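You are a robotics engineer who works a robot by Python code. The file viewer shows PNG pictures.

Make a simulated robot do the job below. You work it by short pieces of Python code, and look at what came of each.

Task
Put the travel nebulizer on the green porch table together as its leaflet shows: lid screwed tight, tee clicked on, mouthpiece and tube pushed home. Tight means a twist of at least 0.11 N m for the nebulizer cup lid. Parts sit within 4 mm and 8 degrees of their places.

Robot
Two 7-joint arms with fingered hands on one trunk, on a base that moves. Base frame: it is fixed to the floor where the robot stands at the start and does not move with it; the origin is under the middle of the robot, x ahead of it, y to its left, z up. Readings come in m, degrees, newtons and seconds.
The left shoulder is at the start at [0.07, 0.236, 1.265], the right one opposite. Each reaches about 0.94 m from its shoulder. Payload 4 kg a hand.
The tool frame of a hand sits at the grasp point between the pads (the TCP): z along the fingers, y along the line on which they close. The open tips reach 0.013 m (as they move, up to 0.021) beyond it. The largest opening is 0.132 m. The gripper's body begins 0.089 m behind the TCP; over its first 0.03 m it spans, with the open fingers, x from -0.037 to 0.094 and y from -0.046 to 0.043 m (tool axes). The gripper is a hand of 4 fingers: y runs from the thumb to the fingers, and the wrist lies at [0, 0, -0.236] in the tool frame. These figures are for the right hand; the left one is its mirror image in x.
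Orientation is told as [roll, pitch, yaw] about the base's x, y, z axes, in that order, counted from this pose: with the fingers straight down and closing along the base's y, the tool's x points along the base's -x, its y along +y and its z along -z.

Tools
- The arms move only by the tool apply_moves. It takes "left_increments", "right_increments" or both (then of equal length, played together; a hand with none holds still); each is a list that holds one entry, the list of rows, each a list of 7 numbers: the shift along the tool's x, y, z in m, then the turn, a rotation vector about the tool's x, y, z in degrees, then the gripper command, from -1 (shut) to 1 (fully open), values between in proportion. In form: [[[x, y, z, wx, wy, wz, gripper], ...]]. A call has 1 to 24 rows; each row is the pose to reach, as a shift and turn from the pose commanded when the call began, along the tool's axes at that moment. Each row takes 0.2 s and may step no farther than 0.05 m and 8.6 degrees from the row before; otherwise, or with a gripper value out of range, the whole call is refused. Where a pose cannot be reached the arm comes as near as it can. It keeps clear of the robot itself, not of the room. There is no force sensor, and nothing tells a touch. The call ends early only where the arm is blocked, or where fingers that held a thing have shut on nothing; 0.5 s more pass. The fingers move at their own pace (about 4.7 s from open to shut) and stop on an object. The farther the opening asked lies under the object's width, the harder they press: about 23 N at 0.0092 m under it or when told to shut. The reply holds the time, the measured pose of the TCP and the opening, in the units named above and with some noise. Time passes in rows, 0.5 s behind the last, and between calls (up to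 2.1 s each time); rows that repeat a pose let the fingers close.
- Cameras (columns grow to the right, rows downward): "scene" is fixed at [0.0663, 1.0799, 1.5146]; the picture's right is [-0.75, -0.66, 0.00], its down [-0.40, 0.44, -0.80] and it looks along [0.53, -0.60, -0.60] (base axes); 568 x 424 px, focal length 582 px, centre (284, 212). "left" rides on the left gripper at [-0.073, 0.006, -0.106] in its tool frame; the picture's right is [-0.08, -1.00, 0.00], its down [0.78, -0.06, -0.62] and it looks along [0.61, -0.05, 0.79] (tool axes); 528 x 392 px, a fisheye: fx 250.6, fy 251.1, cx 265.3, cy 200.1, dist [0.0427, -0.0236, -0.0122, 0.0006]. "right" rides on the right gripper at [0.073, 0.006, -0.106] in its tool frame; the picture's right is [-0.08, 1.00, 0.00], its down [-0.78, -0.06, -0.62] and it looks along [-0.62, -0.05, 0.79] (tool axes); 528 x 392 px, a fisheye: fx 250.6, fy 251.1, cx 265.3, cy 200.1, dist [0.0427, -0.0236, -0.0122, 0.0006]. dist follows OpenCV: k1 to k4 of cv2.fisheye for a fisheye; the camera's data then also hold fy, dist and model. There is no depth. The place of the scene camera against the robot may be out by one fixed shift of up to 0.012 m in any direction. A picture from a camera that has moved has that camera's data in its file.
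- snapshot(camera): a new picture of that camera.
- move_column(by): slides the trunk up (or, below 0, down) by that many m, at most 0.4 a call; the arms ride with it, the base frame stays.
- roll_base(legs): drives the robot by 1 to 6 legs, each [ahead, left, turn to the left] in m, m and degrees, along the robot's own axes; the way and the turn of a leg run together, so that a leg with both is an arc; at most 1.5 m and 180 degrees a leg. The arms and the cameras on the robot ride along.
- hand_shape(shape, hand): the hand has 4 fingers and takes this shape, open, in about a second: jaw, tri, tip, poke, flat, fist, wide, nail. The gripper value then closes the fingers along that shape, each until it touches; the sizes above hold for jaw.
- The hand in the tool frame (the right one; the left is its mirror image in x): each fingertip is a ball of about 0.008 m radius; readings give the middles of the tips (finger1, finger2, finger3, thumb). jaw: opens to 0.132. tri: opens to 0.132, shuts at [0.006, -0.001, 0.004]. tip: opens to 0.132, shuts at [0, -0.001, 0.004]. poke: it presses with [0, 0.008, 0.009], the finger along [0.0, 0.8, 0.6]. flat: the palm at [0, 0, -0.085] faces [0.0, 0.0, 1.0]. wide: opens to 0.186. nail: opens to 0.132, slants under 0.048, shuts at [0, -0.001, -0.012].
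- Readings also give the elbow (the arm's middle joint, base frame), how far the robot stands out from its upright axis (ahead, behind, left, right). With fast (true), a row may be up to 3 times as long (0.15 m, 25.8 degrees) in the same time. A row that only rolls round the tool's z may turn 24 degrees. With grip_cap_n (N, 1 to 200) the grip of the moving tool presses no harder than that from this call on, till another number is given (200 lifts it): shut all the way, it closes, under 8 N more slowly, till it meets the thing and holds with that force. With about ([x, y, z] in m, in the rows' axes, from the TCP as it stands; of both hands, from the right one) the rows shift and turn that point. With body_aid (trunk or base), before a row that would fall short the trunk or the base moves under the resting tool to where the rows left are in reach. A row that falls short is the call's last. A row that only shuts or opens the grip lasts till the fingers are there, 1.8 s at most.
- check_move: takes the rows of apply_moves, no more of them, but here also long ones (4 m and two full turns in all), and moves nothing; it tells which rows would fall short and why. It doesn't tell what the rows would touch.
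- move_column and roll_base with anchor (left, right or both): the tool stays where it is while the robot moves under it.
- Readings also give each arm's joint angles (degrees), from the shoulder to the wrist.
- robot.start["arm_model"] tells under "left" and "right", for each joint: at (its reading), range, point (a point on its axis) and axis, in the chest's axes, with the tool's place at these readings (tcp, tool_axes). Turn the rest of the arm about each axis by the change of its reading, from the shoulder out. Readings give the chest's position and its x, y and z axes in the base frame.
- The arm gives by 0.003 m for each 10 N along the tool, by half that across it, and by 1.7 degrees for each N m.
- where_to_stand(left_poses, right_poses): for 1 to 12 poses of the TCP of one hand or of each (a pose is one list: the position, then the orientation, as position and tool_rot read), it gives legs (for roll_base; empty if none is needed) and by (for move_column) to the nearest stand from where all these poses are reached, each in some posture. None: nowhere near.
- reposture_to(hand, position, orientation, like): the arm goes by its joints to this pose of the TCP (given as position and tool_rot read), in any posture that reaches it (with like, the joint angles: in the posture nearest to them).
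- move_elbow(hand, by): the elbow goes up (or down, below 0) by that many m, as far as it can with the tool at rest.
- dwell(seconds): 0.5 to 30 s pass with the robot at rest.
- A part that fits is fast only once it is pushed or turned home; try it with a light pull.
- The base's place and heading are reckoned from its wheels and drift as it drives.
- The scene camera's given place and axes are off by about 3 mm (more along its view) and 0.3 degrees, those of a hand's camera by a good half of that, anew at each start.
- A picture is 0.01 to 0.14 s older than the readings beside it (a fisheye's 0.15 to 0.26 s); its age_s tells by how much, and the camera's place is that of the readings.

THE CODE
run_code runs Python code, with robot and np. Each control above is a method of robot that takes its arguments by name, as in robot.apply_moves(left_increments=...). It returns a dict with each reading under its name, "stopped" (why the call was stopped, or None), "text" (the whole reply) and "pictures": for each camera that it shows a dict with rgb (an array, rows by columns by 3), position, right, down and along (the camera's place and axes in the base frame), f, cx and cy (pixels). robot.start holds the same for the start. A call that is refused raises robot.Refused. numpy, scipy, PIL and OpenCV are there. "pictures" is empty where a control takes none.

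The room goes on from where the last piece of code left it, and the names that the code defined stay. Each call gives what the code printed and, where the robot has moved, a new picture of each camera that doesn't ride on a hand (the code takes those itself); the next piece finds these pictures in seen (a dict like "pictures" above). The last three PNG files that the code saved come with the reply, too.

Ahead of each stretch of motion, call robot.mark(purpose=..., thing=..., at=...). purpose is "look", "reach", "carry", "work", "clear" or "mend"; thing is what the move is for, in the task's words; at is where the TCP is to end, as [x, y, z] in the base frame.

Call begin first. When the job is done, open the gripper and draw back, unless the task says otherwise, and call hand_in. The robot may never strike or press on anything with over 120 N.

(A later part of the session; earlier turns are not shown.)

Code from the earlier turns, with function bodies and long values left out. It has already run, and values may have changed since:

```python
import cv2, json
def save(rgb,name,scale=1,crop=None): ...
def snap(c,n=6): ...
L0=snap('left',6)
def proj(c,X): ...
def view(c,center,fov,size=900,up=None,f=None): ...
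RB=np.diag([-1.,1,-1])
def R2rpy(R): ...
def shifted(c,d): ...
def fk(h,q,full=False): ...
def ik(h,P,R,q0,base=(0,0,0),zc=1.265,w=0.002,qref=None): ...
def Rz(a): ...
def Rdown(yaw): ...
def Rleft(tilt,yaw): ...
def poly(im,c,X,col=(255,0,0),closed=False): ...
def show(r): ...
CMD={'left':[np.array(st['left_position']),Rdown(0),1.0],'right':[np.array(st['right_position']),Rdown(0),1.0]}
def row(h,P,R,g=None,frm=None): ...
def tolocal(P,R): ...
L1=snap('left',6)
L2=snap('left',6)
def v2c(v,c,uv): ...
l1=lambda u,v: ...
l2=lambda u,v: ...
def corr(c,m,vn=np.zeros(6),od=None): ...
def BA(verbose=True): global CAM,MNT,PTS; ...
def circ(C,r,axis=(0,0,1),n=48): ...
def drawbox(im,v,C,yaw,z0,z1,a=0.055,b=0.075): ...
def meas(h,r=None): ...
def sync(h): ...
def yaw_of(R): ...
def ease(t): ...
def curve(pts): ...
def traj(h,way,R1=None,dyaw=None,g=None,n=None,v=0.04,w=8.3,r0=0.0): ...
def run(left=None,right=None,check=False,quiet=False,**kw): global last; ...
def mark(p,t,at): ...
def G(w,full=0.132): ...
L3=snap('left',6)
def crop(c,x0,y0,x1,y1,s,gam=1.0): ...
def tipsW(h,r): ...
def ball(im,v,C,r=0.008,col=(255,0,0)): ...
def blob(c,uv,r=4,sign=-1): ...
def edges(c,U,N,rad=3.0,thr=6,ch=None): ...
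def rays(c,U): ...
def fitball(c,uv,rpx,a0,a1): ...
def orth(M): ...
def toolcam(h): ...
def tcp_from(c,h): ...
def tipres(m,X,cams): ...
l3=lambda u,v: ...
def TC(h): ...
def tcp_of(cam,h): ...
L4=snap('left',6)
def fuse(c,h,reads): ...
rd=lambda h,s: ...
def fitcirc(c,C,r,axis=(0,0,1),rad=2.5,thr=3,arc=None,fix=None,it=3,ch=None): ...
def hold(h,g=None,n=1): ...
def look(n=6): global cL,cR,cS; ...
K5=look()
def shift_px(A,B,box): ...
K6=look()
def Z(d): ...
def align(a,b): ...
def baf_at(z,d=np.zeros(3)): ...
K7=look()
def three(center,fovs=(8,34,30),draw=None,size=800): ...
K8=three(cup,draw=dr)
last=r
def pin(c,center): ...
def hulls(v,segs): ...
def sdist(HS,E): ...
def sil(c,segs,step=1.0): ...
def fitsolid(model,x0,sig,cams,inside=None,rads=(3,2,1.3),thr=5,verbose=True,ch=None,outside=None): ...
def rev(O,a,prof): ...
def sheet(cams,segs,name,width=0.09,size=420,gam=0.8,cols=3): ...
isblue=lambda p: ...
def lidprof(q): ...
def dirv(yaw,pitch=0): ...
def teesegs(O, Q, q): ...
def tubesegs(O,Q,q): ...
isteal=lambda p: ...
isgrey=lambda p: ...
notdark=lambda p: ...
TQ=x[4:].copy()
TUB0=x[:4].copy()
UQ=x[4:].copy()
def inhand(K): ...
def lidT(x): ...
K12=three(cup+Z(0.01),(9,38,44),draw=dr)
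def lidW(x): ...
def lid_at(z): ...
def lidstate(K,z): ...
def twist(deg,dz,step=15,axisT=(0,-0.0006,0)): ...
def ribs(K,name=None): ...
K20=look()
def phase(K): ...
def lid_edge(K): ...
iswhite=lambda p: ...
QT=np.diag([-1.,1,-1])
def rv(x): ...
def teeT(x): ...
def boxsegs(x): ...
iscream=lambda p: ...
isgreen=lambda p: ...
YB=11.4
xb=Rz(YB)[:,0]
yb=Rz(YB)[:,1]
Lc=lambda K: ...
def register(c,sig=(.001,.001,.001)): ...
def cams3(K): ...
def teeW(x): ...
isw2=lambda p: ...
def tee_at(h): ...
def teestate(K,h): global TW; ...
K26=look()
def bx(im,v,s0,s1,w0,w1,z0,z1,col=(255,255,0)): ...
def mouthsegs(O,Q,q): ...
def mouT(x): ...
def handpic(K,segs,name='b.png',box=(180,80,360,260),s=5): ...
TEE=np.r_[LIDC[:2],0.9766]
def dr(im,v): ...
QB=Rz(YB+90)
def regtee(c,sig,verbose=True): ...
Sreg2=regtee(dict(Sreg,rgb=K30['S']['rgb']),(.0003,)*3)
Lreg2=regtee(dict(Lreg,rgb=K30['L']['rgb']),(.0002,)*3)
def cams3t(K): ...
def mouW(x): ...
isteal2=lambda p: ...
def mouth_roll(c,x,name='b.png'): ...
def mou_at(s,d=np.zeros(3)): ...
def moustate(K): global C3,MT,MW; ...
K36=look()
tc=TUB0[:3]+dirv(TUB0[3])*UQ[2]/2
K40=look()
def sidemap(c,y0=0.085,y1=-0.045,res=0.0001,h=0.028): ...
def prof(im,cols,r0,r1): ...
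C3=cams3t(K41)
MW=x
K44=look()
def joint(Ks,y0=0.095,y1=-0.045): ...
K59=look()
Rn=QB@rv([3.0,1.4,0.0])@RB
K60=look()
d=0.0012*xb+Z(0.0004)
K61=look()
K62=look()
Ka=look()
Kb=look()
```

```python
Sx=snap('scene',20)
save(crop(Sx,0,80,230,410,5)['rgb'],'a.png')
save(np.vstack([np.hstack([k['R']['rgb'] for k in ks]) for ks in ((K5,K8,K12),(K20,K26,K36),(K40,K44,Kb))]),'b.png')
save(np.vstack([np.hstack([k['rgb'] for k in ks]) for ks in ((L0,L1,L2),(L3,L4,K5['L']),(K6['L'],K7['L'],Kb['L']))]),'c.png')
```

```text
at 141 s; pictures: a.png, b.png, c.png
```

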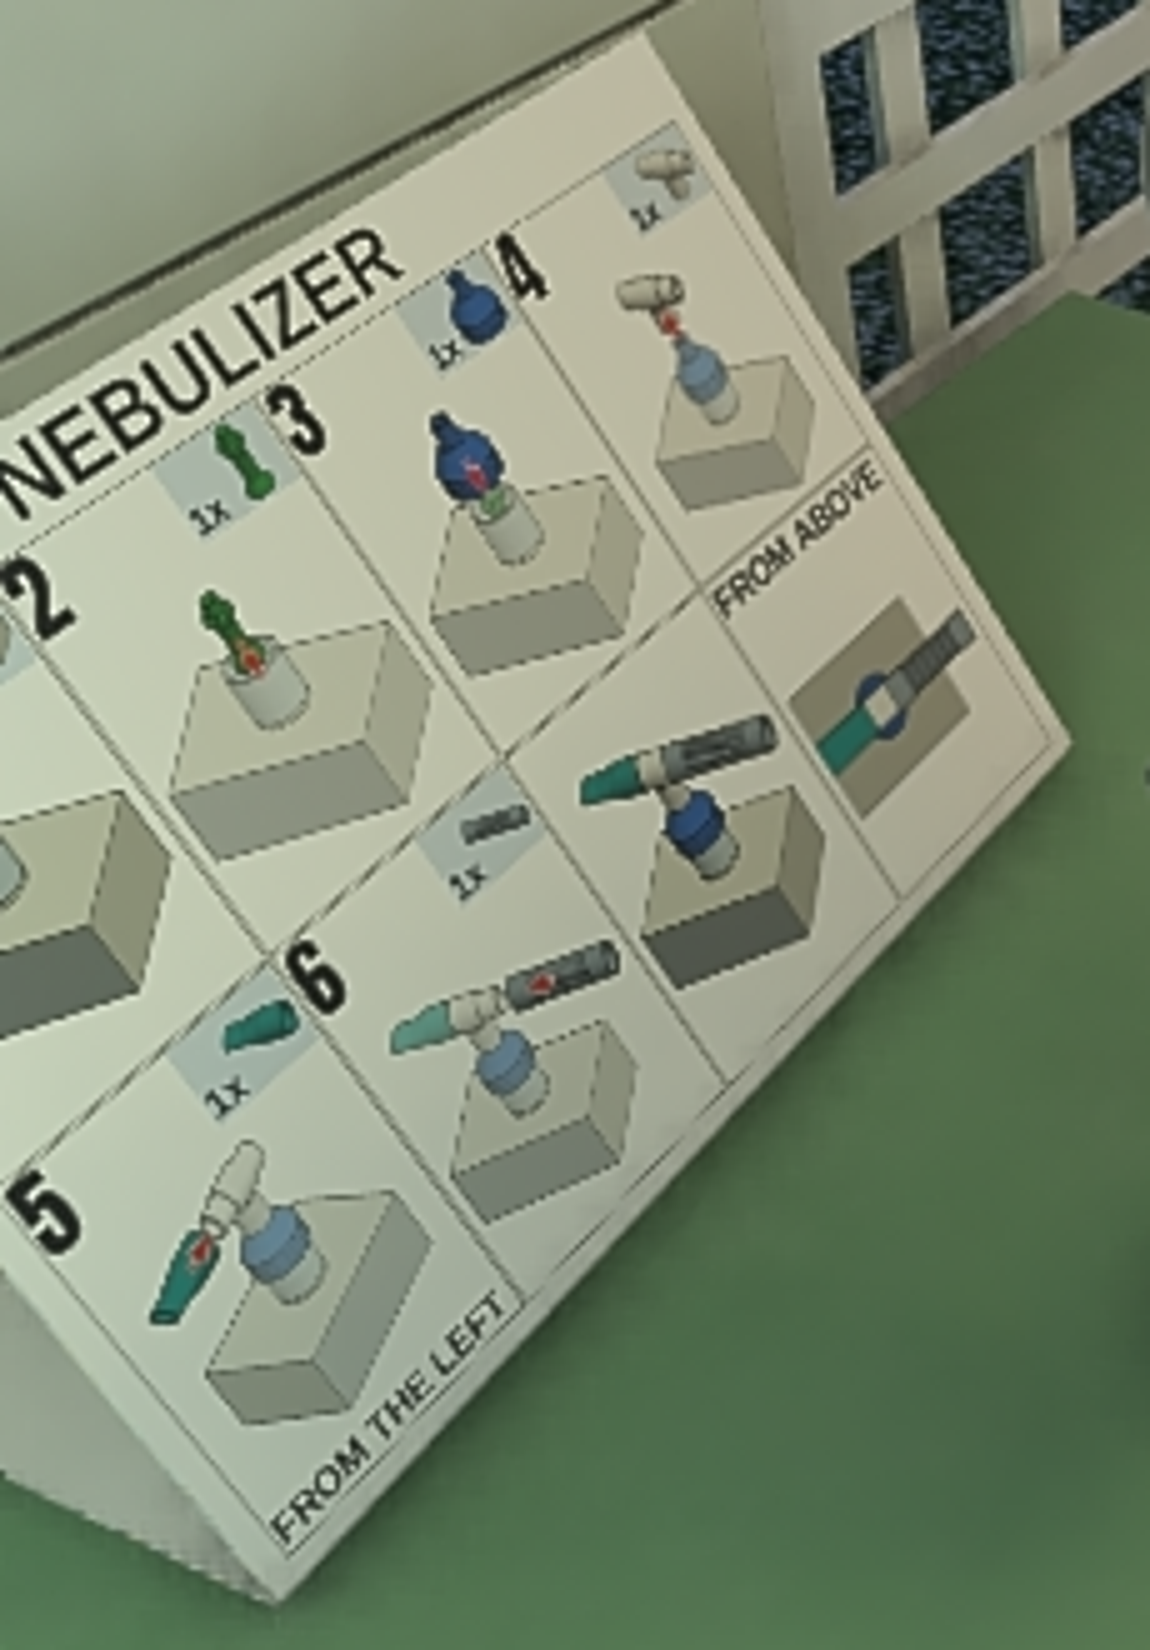

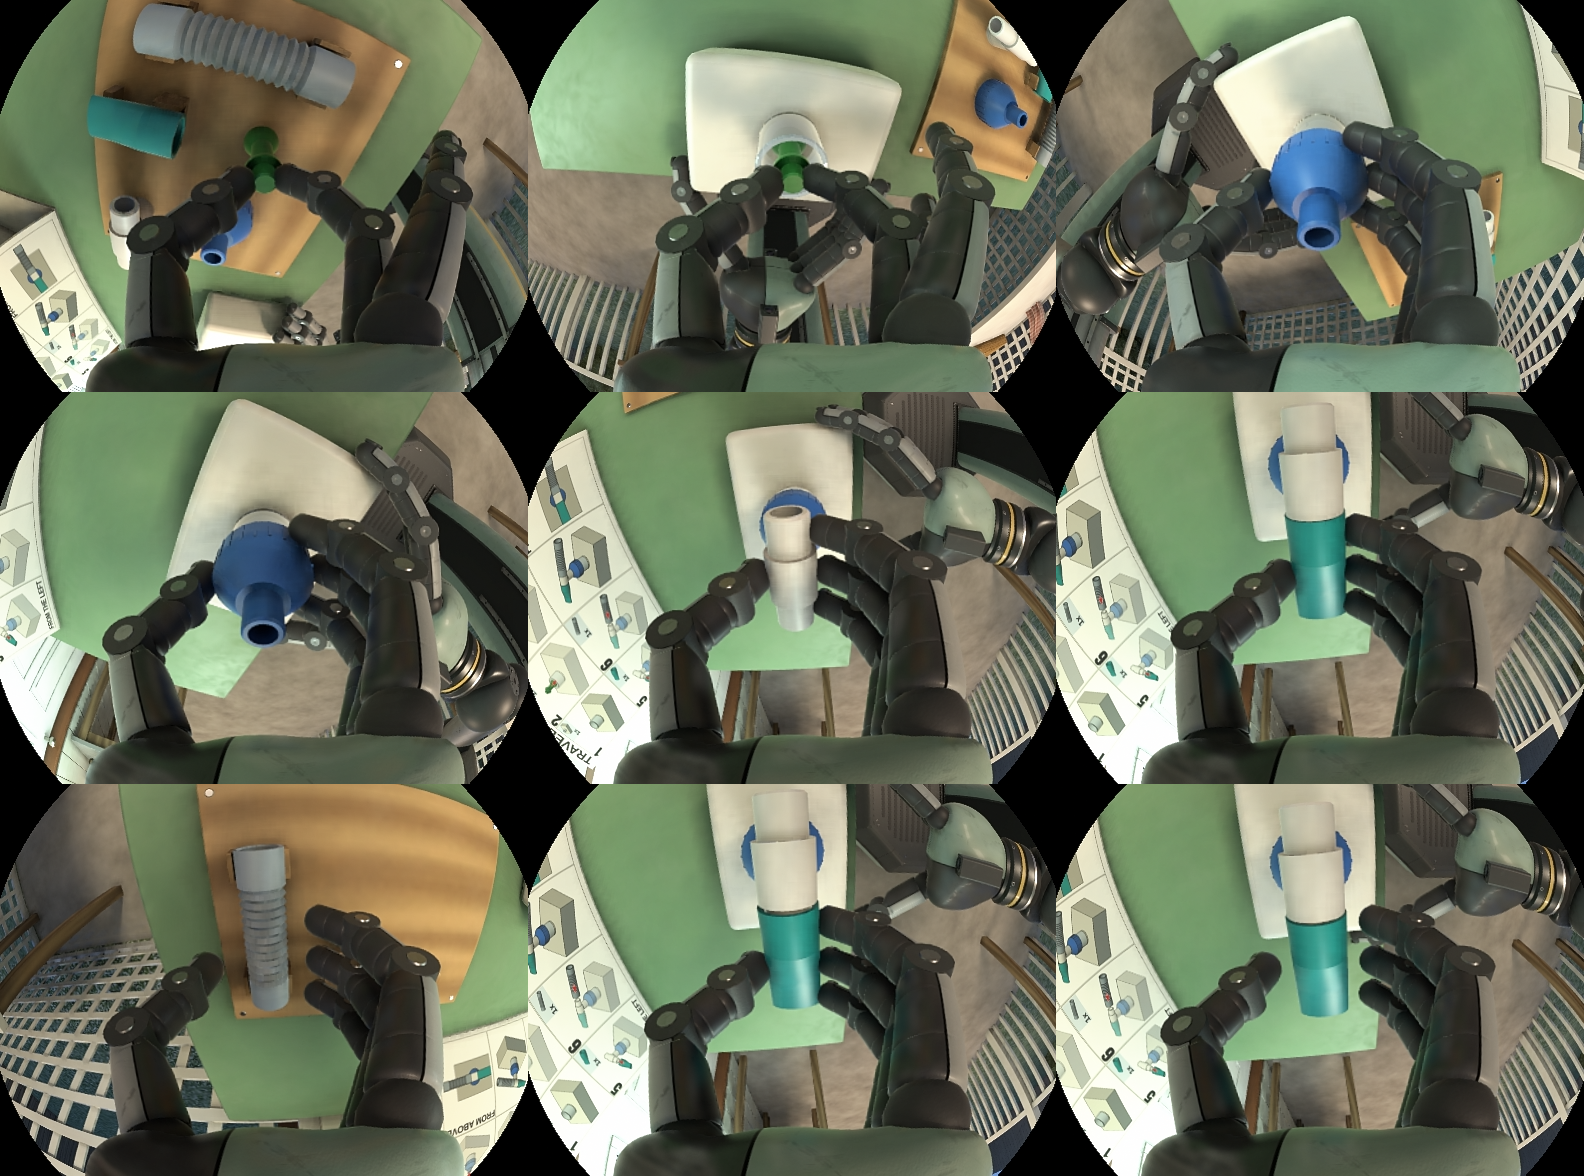

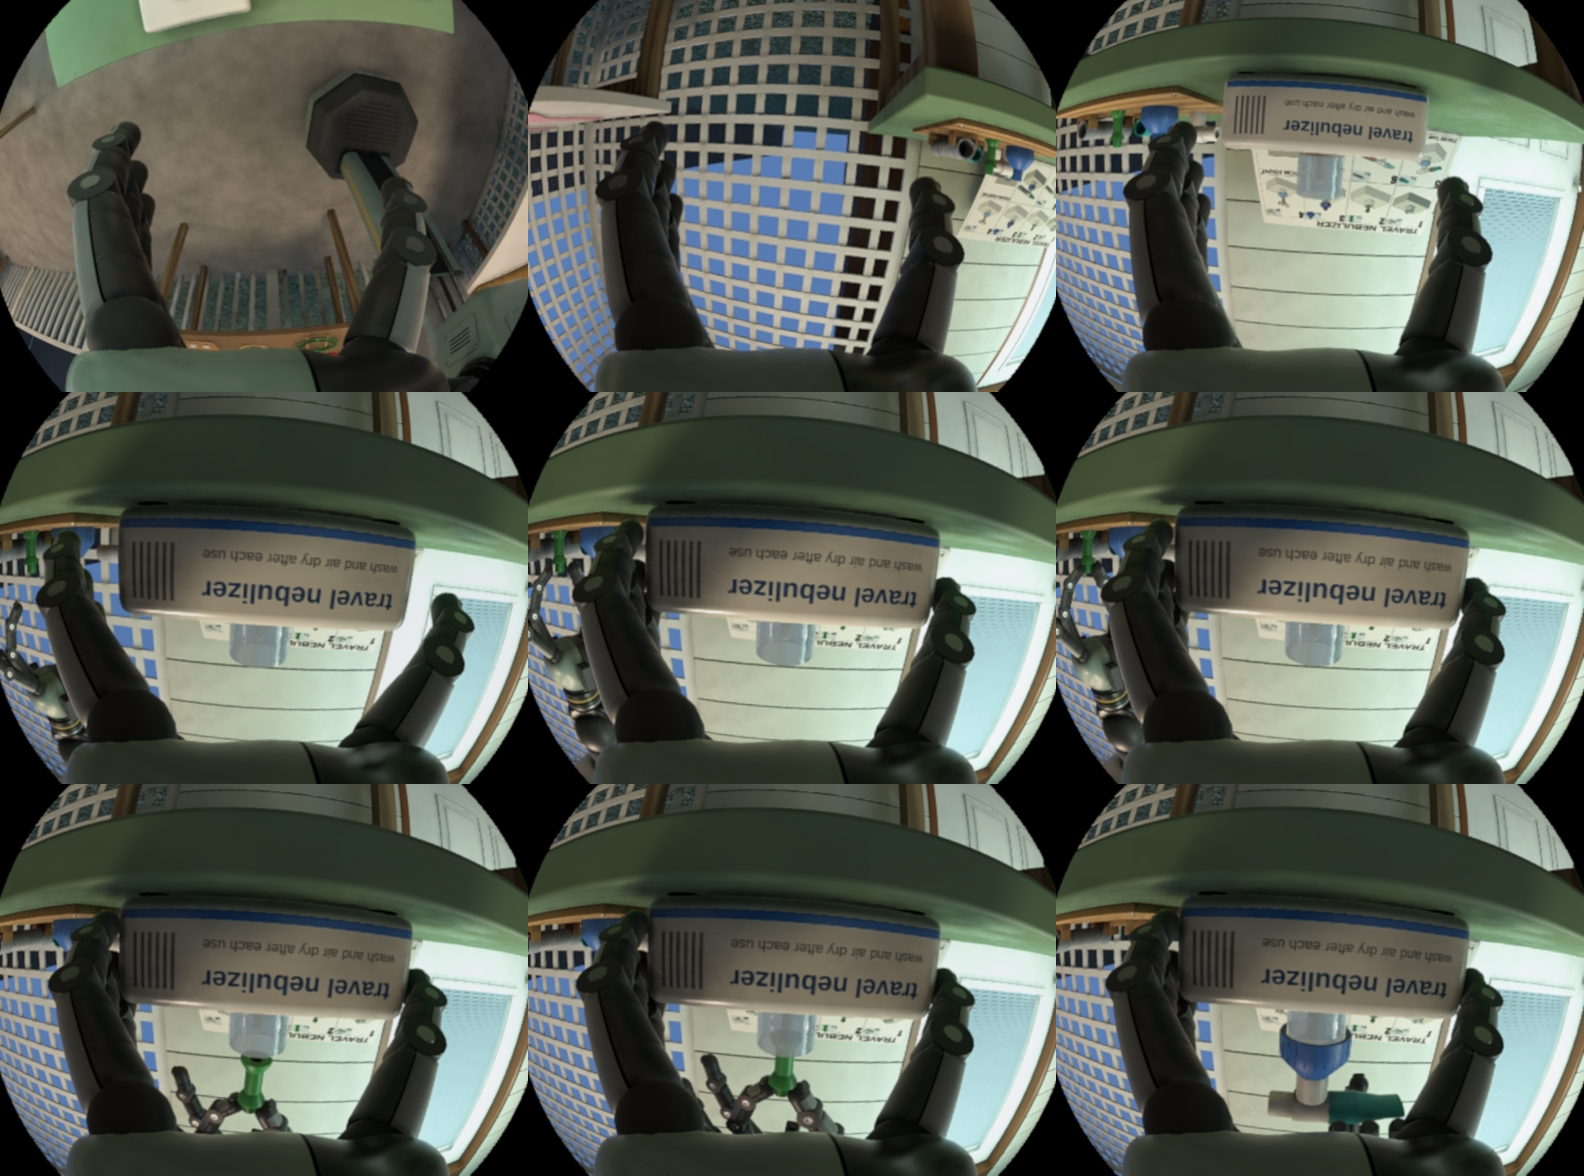

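```python
print(TUB0,UQ,tc)
xt=fitsolid(lambda x: tubesegs(x[:3],Rz(x[3]),UQ),np.array(TUB0[:4],float),[.003,.003,.001,2],[K40['R']],isgrey,rads=(4,2,1.3)); print(xt)
P=CMD['right'][0]
tc=xt[:3]+Rz(xt[3])[:,0]*0.1096/2
T=traj('right',[P+Z(0.05),P+Z(0.085)-0.05*yb,tc+Z(0.16)+np.array([-0.03,0.05,0]),tc+Z(0.038)],Rdown(xt[3]),dyaw=-89.6,r0=0.15)
print(len(T)); print(np.array([t[0] for t in T]))
run(right=T,check=True)
```

```text
[ 0.5566  0.2868  0.8515 11.807 ] [0.0143 0.0215 0.1096 0.0144] [0.6103 0.298  0.8515]
fit [(200, 0.06, 0.32)]
[ 0.5566  0.2883  0.8504 11.7869]
18
[[0.4539 0.657  0.9923]
 [0.4539 0.6568 1.011 ]
 [0.4557 0.6481 1.0325]
 [0.4599 0.6274 1.0501]
 [0.4689 0.599  1.0582]
 [0.4819 0.5677 1.0557]
 [0.4965 0.5354 1.0491]
 [0.5116 0.5018 1.0421]
 [0.527  0.4677 1.035 ]
 [0.5424 0.4335 1.0279]
 [0.5575 0.3999 1.0209]
 [0.5719 0.3688 1.0103]
 [0.5837 0.3449 0.9896]
 [0.5919 0.3302 0.9634]
 [0.598  0.32   0.9384]
 [0.6032 0.3113 0.9171]
 [0.6074 0.3043 0.9003]
 [0.6103 0.2995 0.8884]]
every row is in reach
right fingertips at the last pose, as now bent (base frame): [[0.581, 0.324, 0.883], [0.604, 0.328, 0.883], [0.626, 0.334, 0.881], [0.616, 0.27, 0.885]]
at 141 s; pictures: scene
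```

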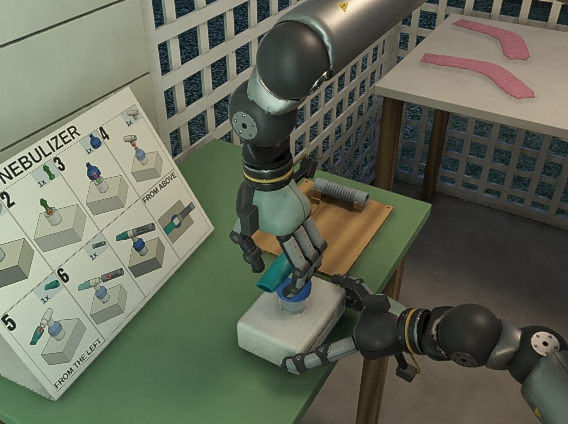

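```python
mark('reach','tube',tc+Z(0.0043))
run(right=T)
K63=look()
xt2=fitsolid(lambda x: tubesegs(x[:3],Rz(x[3]),UQ),xt,[.003,.003,.001,2],[K63['R']],isgrey,rads=(5,3,1.3)); print(xt2)
xt3=fitsolid(lambda x: tubesegs(x[:3],Rz(x[3]),UQ),xt,[.003,.003,.001,2],[K63['S'],K63['R']],isgrey,rads=(4,2,1.3)); print(xt3)
print(tcp_of(K63['R'],'right'),CMD['right'])
sheet([K63['S'],K63['L'],K63['R']],tubesegs(xt2[:3],Rz(xt2[3]),UQ),'a.png',0.17,600,0.7)
save(K63['R']['rgb'],'b.png',2)
```

```text
stopped: None t 145.2
left [0.4225, 0.6051, 0.8573] [0.8, 64.2, -169.1] 0.1576 [-19.2, 8.6, -45.4, 121.6, 49.2, -28.5, -105.3]
right [0.6087, 0.2994, 0.8881] [0.0, 0.2, 12.0] 0.0429 [103.0, 35.8, -124.3, 85.6, -64.3, 12.5, 50.0]
base [-0.0195, 0.439, 12.2] chest [-0.018, 0.4398, 1.2644]
right err [-1.5852 -0.0881 -0.3494] [-0.0412  0.1957  0.2131]
["right joints allow a turn about the tool's z of: [130.0, -230.0]"]
fit [(167, 0.13, 0.33)]
[ 0.558   0.2885  0.8484 11.6821]
fit [(71, -0.03, 1.31), (184, 0.03, 0.33)]
[ 0.5565  0.2882  0.8501 11.6757]
(array([0.6092, 0.299 , 0.8878]), array([[-0.9783, -0.2074, -0.0039],
       [-0.2074,  0.9783, -0.0008],
       [ 0.0039,  0.0001, -1.    ]])) [array([0.6103, 0.2995, 0.8884]), array([[-0.9789, -0.2043, -0.    ],
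       [-0.2043,  0.9789,  0.    ],
       [ 0.    ,  0.    , -1.    ]]), -0.3484848484848486]
at 145 s; pictures: scene, a.png, b.png
```

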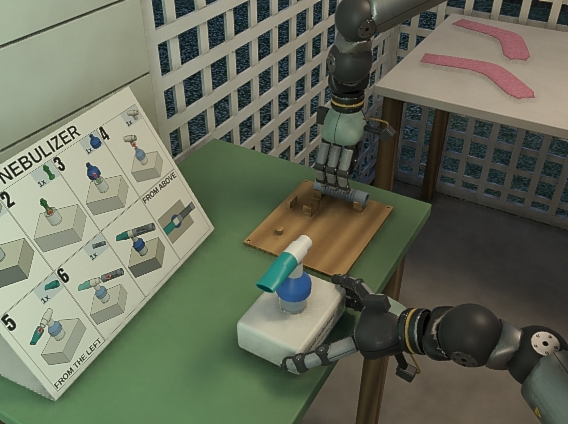

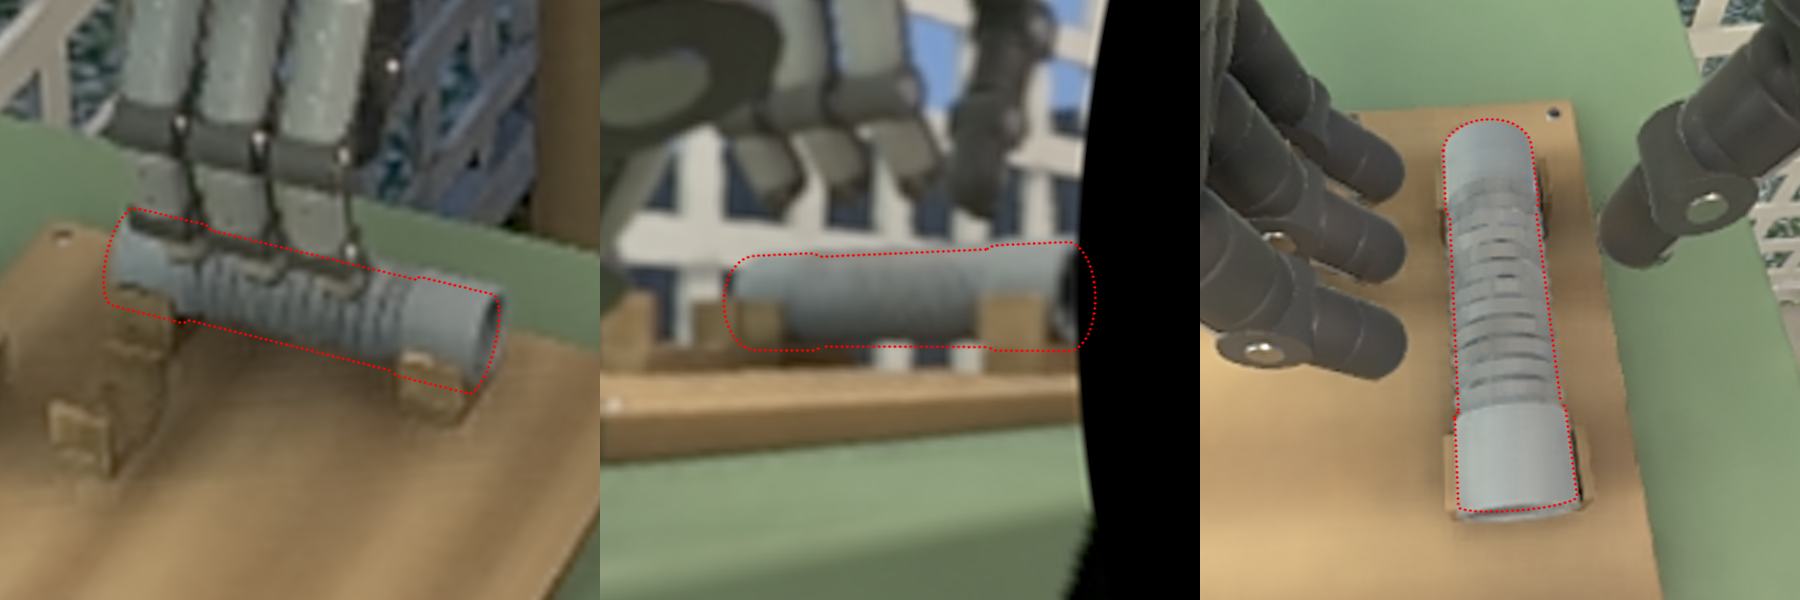

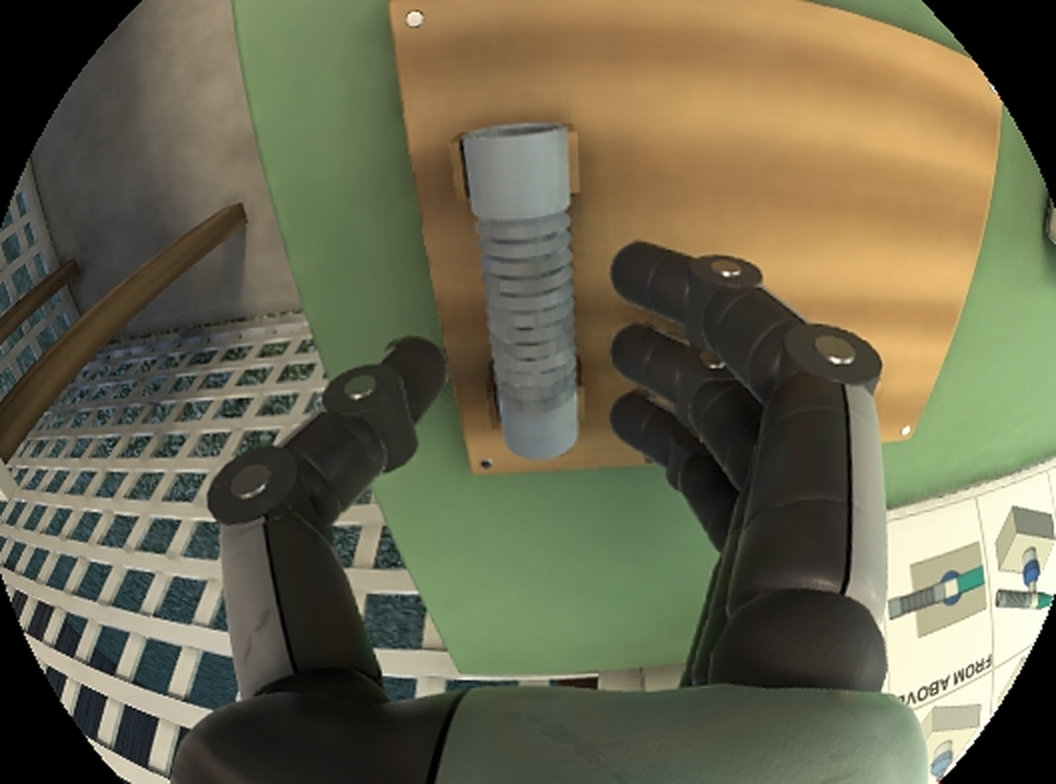

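```python
Rt=Rdown(11.7); Pg=np.array([0.6108,0.3000,0.8552])
run(right=traj('right',[Pg],Rt,n=3)+[(Pg,Rt,-1)])
K64=look()
print(QT)
def tubT(x):
    # x[:3]: centre of the far end (goes on the tee) in the tool frame; the tube runs along the tool's +x from there
    return tubesegs(x[:3],rv([0,x[3],x[4]]),UQ)
UT=fitsolid(tubT,[-0.055,0,0.0043,0,0],[.003]*3+[2,2],[inhand(K64)],isgrey,rads=(5,3,1.3)); print(UT)
handpic(K64,tubT(UT),'b.png',(170,10,370,280),4)
xt4=fitsolid(lambda x: tubesegs(x[:3],Rz(x[3]),UQ),xt,[.003,.003,.002,2],[K64['R']],isgrey,rads=(5,3,1.3)); print(xt4)
sheet([K64['S'],K64['L'],K64['R']],tubesegs(xt4[:3],Rz(xt4[3]),UQ),'a.png',0.17,600,0.7)
print([l for l in last['text'].split('\n') if 'right' in l and ('tip' in l or 'finger' in l)])
```

```text
stopped: None t 148.1
left [0.4224, 0.6051, 0.8573] [0.7, 64.2, -169.1] 0.1569 [-19.2, 8.6, -45.4, 121.6, 49.3, -28.5, -105.4]
right [0.6107, 0.301, 0.8538] [0.0, 0.3, 11.5] 0.024 [98.8, 34.7, -124.5, 83.0, -61.6, 10.7, 49.9]
base [-0.0195, 0.439, 12.2] chest [-0.018, 0.4398, 1.2644]
right err [-0.1  1.  -1.4] [-0.0603  0.2939 -0.2   ]
["right joints allow a turn about the tool's z of: [130.0, -230.0]"]
[[-1.  0.  0.]
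 [ 0.  1.  0.]
 [ 0.  0. -1.]]
fit [(83, -0.02, 0.26)]
[-0.0558 -0.0031  0.0017 -2.8324  1.2158]
fit [(132, -0.01, 0.23)]
[ 0.5585  0.2863  0.8512 11.7865]
['right_fingertips: [[0.0233, 0.0146, 0.0051], [-0.0002, 0.015, 0.0054], [-0.0225, 0.0154, 0.0042], [-0.0001, -0.0226, 0.0033]]']
at 148 s; pictures: scene, b.png, a.png
```

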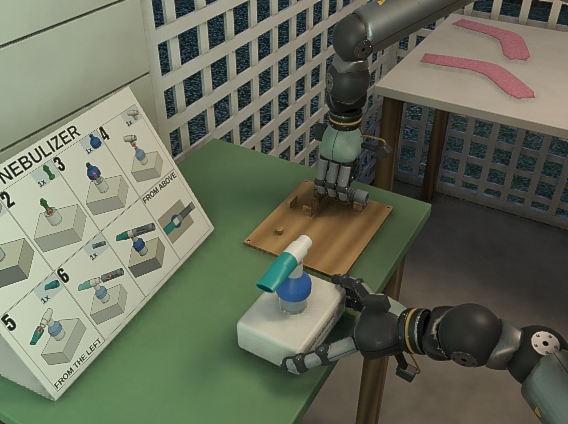

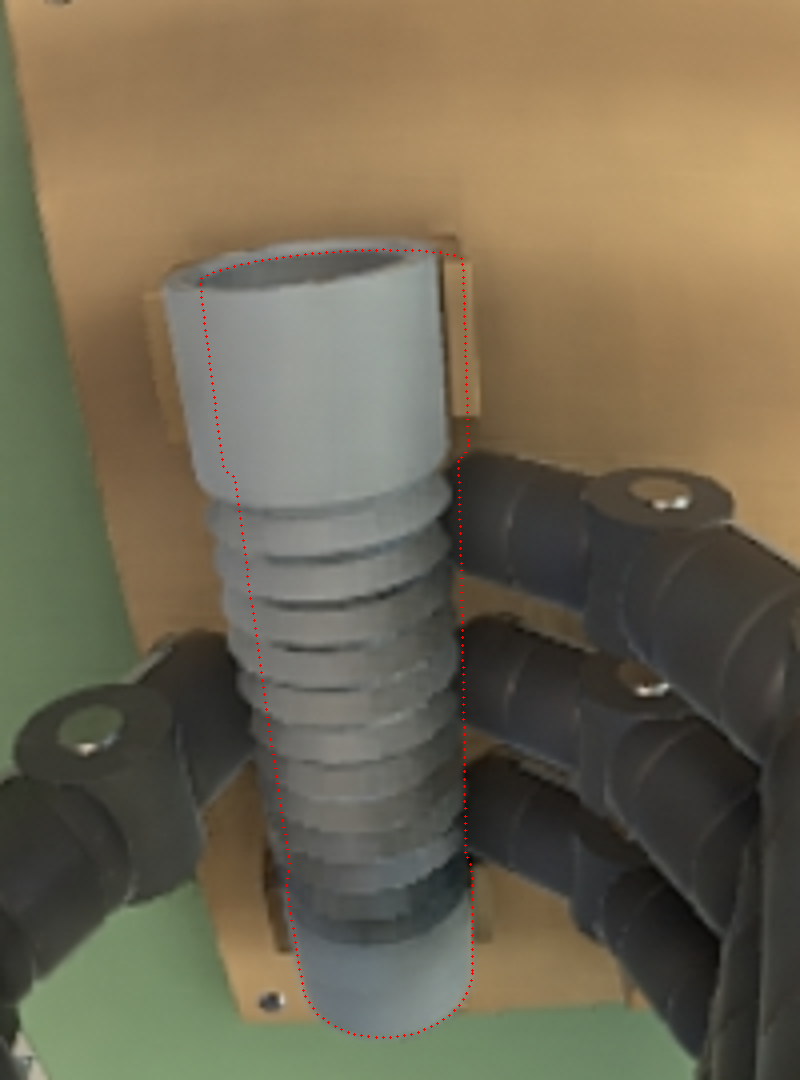

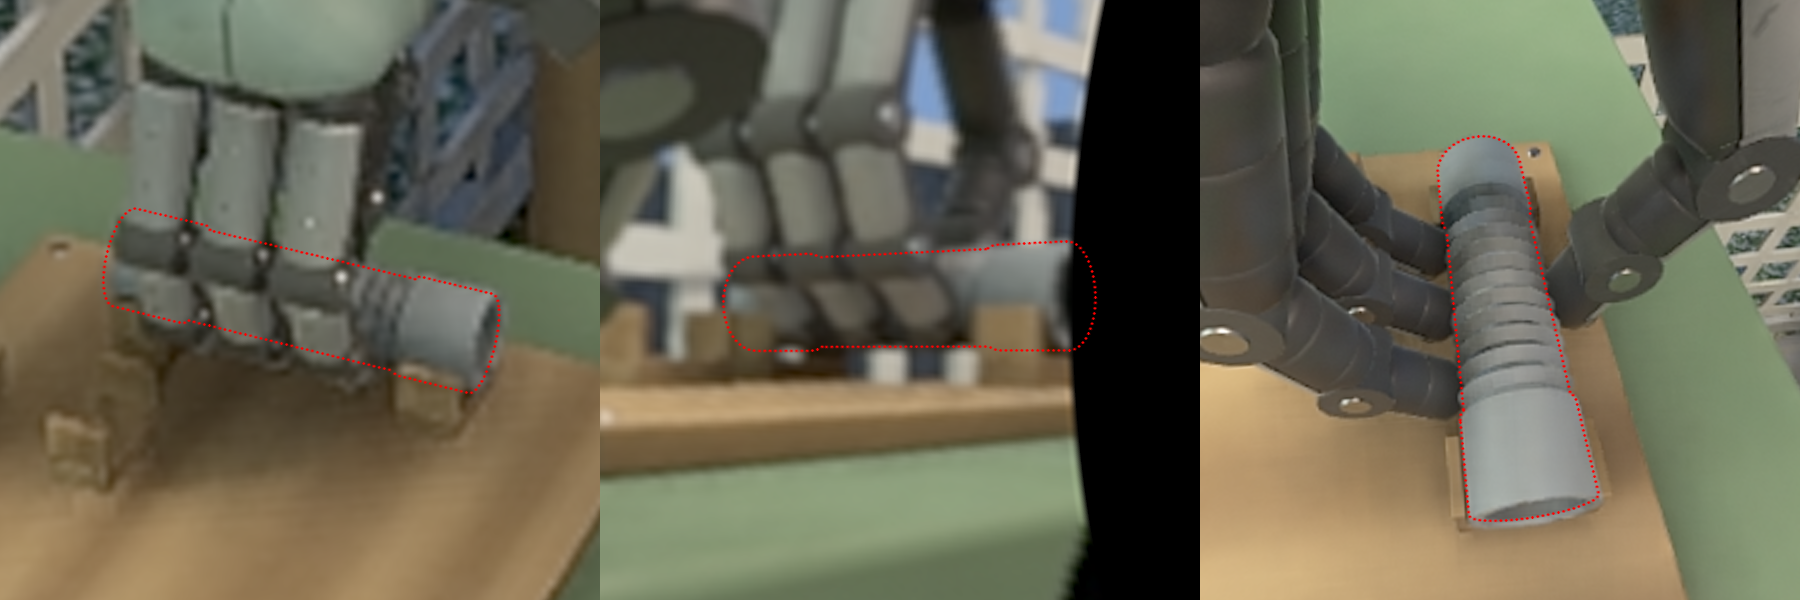

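```python
UT=fitsolid(tubT,[-0.056,-0.0036,0.003,0,0],[.003]*3+[2,2],[inhand(K64)],isgrey,rads=(4,2,1.3)); print(UT)
Ru=rv(3.0*np.array([np.cos(np.radians(101.4)),np.sin(np.radians(101.4)),0]))@Rdown(101.4); print(R2rpy(Ru) if True else '', R2rpy(Rn))
def tub_at(s,d=np.zeros(3)): return TEE-s*yb+d-Ru@UT[:3]
P=CMD['right'][0]; Pe=tub_at(0.048); print(Pe)
T=traj('right',[P+Z(0.03)+0.001*yb,P+Z(0.07)+np.array([-0.01,0.008,0]),Pe-0.10*yb+0.03*xb+Z(0.0),Pe-0.035*yb,Pe],Ru,dyaw=89.7,r0=0.15,v=0.035)
print(len(T)); print(np.array([np.r_[t[0],yaw_of(t[1])] for t in T]))
run(right=T,check=True)
```

```text
fit [(151, 0.02, 0.24)]
[-0.0558 -0.003   0.002  -0.1738 -0.4495]
[  3.    0.  101.4] [  3.0006   1.3994 101.4367]
[0.4792 0.5105 0.9788]
15
[[  0.6107   0.3003   0.8652  11.7   ]
 [  0.6103   0.301    0.8798  11.7   ]
 [  0.6074   0.3033   0.8981  15.6619]
 [  0.6008   0.3097   0.9178  21.6998]
 [  0.5894   0.3258   0.9321  28.4578]
 [  0.5761   0.3456   0.9434  35.7798]
 [  0.5622   0.3669   0.9538  43.5098]
 [  0.548    0.3885   0.964   51.4921]
 [  0.5334   0.4101   0.9725  59.5715]
 [  0.5187   0.4313   0.9777  67.5929]
 [  0.5044   0.4512   0.9788  75.4017]
 [  0.4923   0.4696   0.9788  82.8426]
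 [  0.4844   0.4865   0.9788  89.7601]
 [  0.4811   0.5008   0.9788  95.9982]
 [  0.4792   0.5105   0.9788 101.4   ]]
every row is in reach
right fingertips at the last pose, as now bent (base frame): [[0.468, 0.486, 0.974], [0.464, 0.508, 0.974], [0.458, 0.531, 0.974], [0.501, 0.516, 0.974]]
at 148 s; pictures: scene
```

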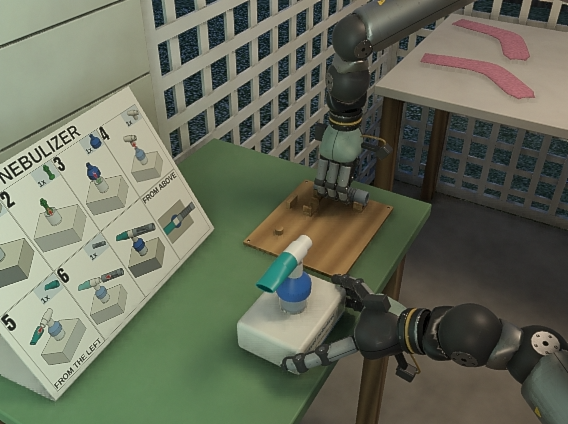

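```python
Ru=Rdown(101.4); Pe=tub_at(0.047)
T=traj('right',[P+Z(0.03)+0.001*yb,P+Z(0.07)+np.array([-0.01,0.008,0]),Pe-0.10*yb+0.03*xb+Z(0.0),Pe-0.035*yb,Pe],Ru,dyaw=89.7,r0=0.15,v=0.035)
mark('carry','tube',tub_at(0.0137))
run(right=T)
K65=look()
UT=fitsolid(tubT,UT,[.003]*3+[2,2],[inhand(K65)],isgrey,rads=(6,3,1.3)); print(UT)
handpic(K65,tubT(UT),'b.png',(170,10,370,350),4)
Pm,Rm=tcp_of(K65['R'],'right')
def tubW(x): return tubesegs(x[:3],Rz(101.4-180)@rv([0,x[3],x[4]]),UQ)
sheet([dict(Sreg2,rgb=K65['S']['rgb']),dict(Lreg2,rgb=K65['L']['rgb']),K65['R']],[Pm+s@Rm.T for s in tubT(UT)]+teesegs(TEE,QB,TQ),'a.png',0.2,600,0.7)
```

```text
stopped: None t 152.2
left [0.4224, 0.6054, 0.8573] [0.6, 64.2, -169.1] 0.1566 [-19.2, 8.4, -45.4, 121.4, 49.5, -28.3, -105.5]
right [0.4784, 0.5131, 0.978] [0.0, 0.0, 101.2] 0.0237 [115.2, 12.1, -119.0, 100.9, -62.7, 19.9, -1.3]
base [-0.0195, 0.439, 12.2] chest [-0.0192, 0.4401, 1.266]
right err [-0.4456  1.5929 -0.6197] [ 0.   0.  -0.2]
["right joints allow a turn about the tool's z of: [180.0, -180.0]"]
fit [(126, 0.03, 0.21)]
[-0.0572 -0.0032  0.0036  1.0047 -0.2597]
at 152 s; pictures: scene, b.png, a.png
```

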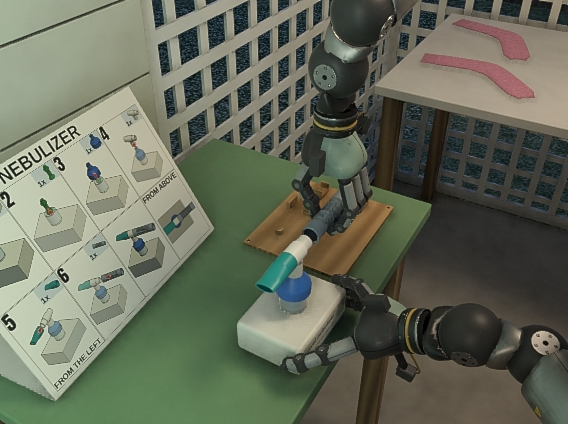

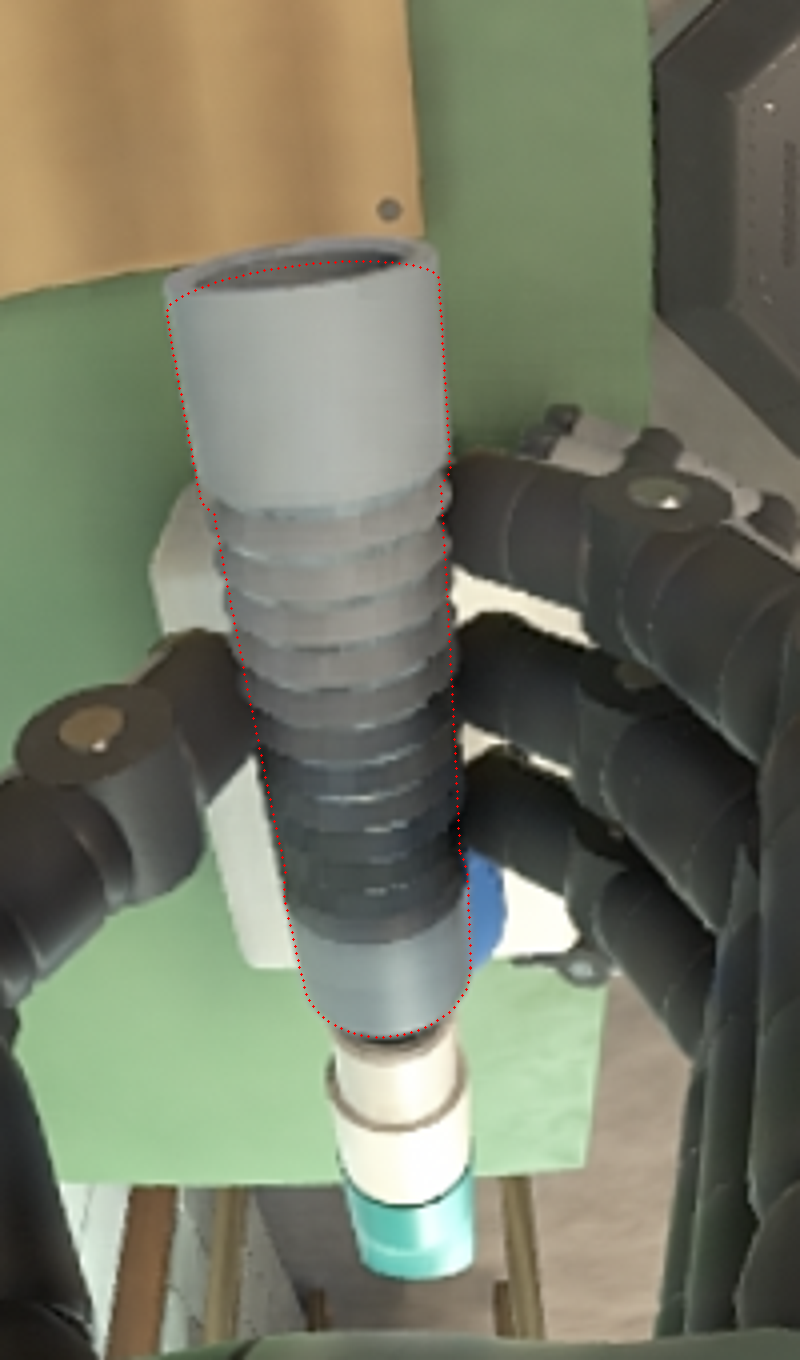

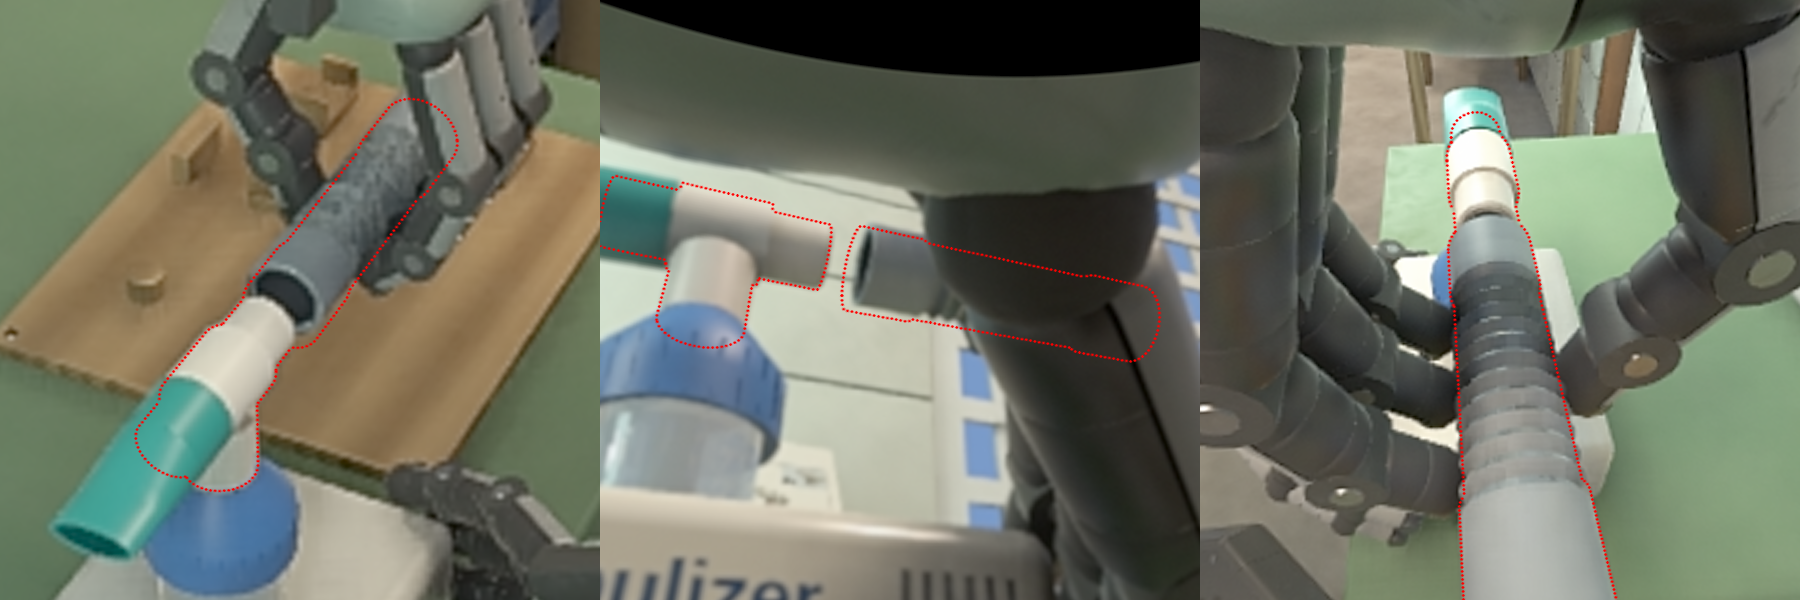

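```python
Kx=look(12)
S3_=regtee(dict(Sreg2,rgb=Kx['S']['rgb']),(.001,.001,.001))
x=fitsolid(lambda x:teesegs(x,QB,TQ),TEE,(.001,.001,.001),[dict(Lreg2,rgb=Kx['L']['rgb'])],lambda p:(p[:,0]>=p[:,1]*0.97),rads=(3,2,1.3)); print('L reg',(TEE-x)*1000); L3_=shifted(dict(Lreg2,rgb=Kx['L']['rgb']),TEE-x)
R3_=regtee(Kx['R'],(.001,.001,.0005))
def tubW(x): return tubesegs(x[:3],Rz(101.4-180)@rv([0,x[3],x[4]]),[UQ[0],UQ[1],x[5],UQ[3]])
isg2=lambda p:(p[:,2]>0.88*p[:,0])&(p.max(1)<200)
x0=np.r_[TEE-0.0465*yb,0,0,0.1096]
for cams in ([S3_,L3_,R3_],[S3_,L3_],[L3_,R3_]):
    x=fitsolid(tubW,x0,[.003]*3+[2,2,.002],cams,isg2,rads=(4,2,1.3)); print((x[:3]-TEE)@Rz(YB)*1000,x[3:])
    if len(cams)==3: UW=x
ims=[]
for c in (S3_,L3_,R3_):
    ctr=TEE-0.04*yb; dd=np.linalg.norm(ctr-c['position']); v=view(c,ctr,np.degrees(2*np.arctan(0.045/dd)),600,up=[0,0,1]); im=np.clip(255*(v['rgb']/255)**.8,0,255).astype(np.uint8)
    for segs in (tubW(UW),teesegs(TEE,QB,TQ)):
        for u in proj(v,sil(c,segs,1.5)[1]): cv2.circle(im,tuple(np.round((u-.5)*16).astype(int).tolist()),12,(255,0,0),-1,cv2.LINE_AA,4)
    ims.append(im)
save(np.hstack(ims),'a.png')
save(255*(np.vstack([sidemap(c,0.02,-0.08) for c in (S3_,L3_,R3_)])/255)**.8,'b.png')
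Pm,Rm=tcp_of(R3_,'right'); print('in hand',(UW[:3]-Pm)@Rm,'arm',(Pm-CMD['right'][0])@Rz(YB)*1000)
```

```text
fit [(88, -0.15, 0.33)]
reg [-0.541  -0.3776  0.0826]
fit [(71, -0.01, 0.4)]
L reg [-2.7041  0.1096  1.5764]
fit [(66, -0.07, 0.4)]
reg [-0.5047  2.7741  0.1729]
fit [(154, -0.33, 0.82), (65, 0.18, 0.53), (211, -0.07, 0.32)]
[ -0.9307 -47.5427   3.345 ] [1.8126 0.3055 0.1049]
fit [(153, -0.46, 0.77), (67, -0.04, 0.38)]
[ -1.2453 -47.237    3.5308] [1.0383 0.3238 0.1032]
fit [(66, 0.15, 0.56), (206, -0.06, 0.32)]
[ -0.9445 -47.4104   3.2265] [1.8385 0.3176 0.105 ]
in hand [-0.0504 -0.0027 -0.002 ] arm [-0.8188  4.8566 -0.6401]
at 152 s; pictures: a.png, b.png
```

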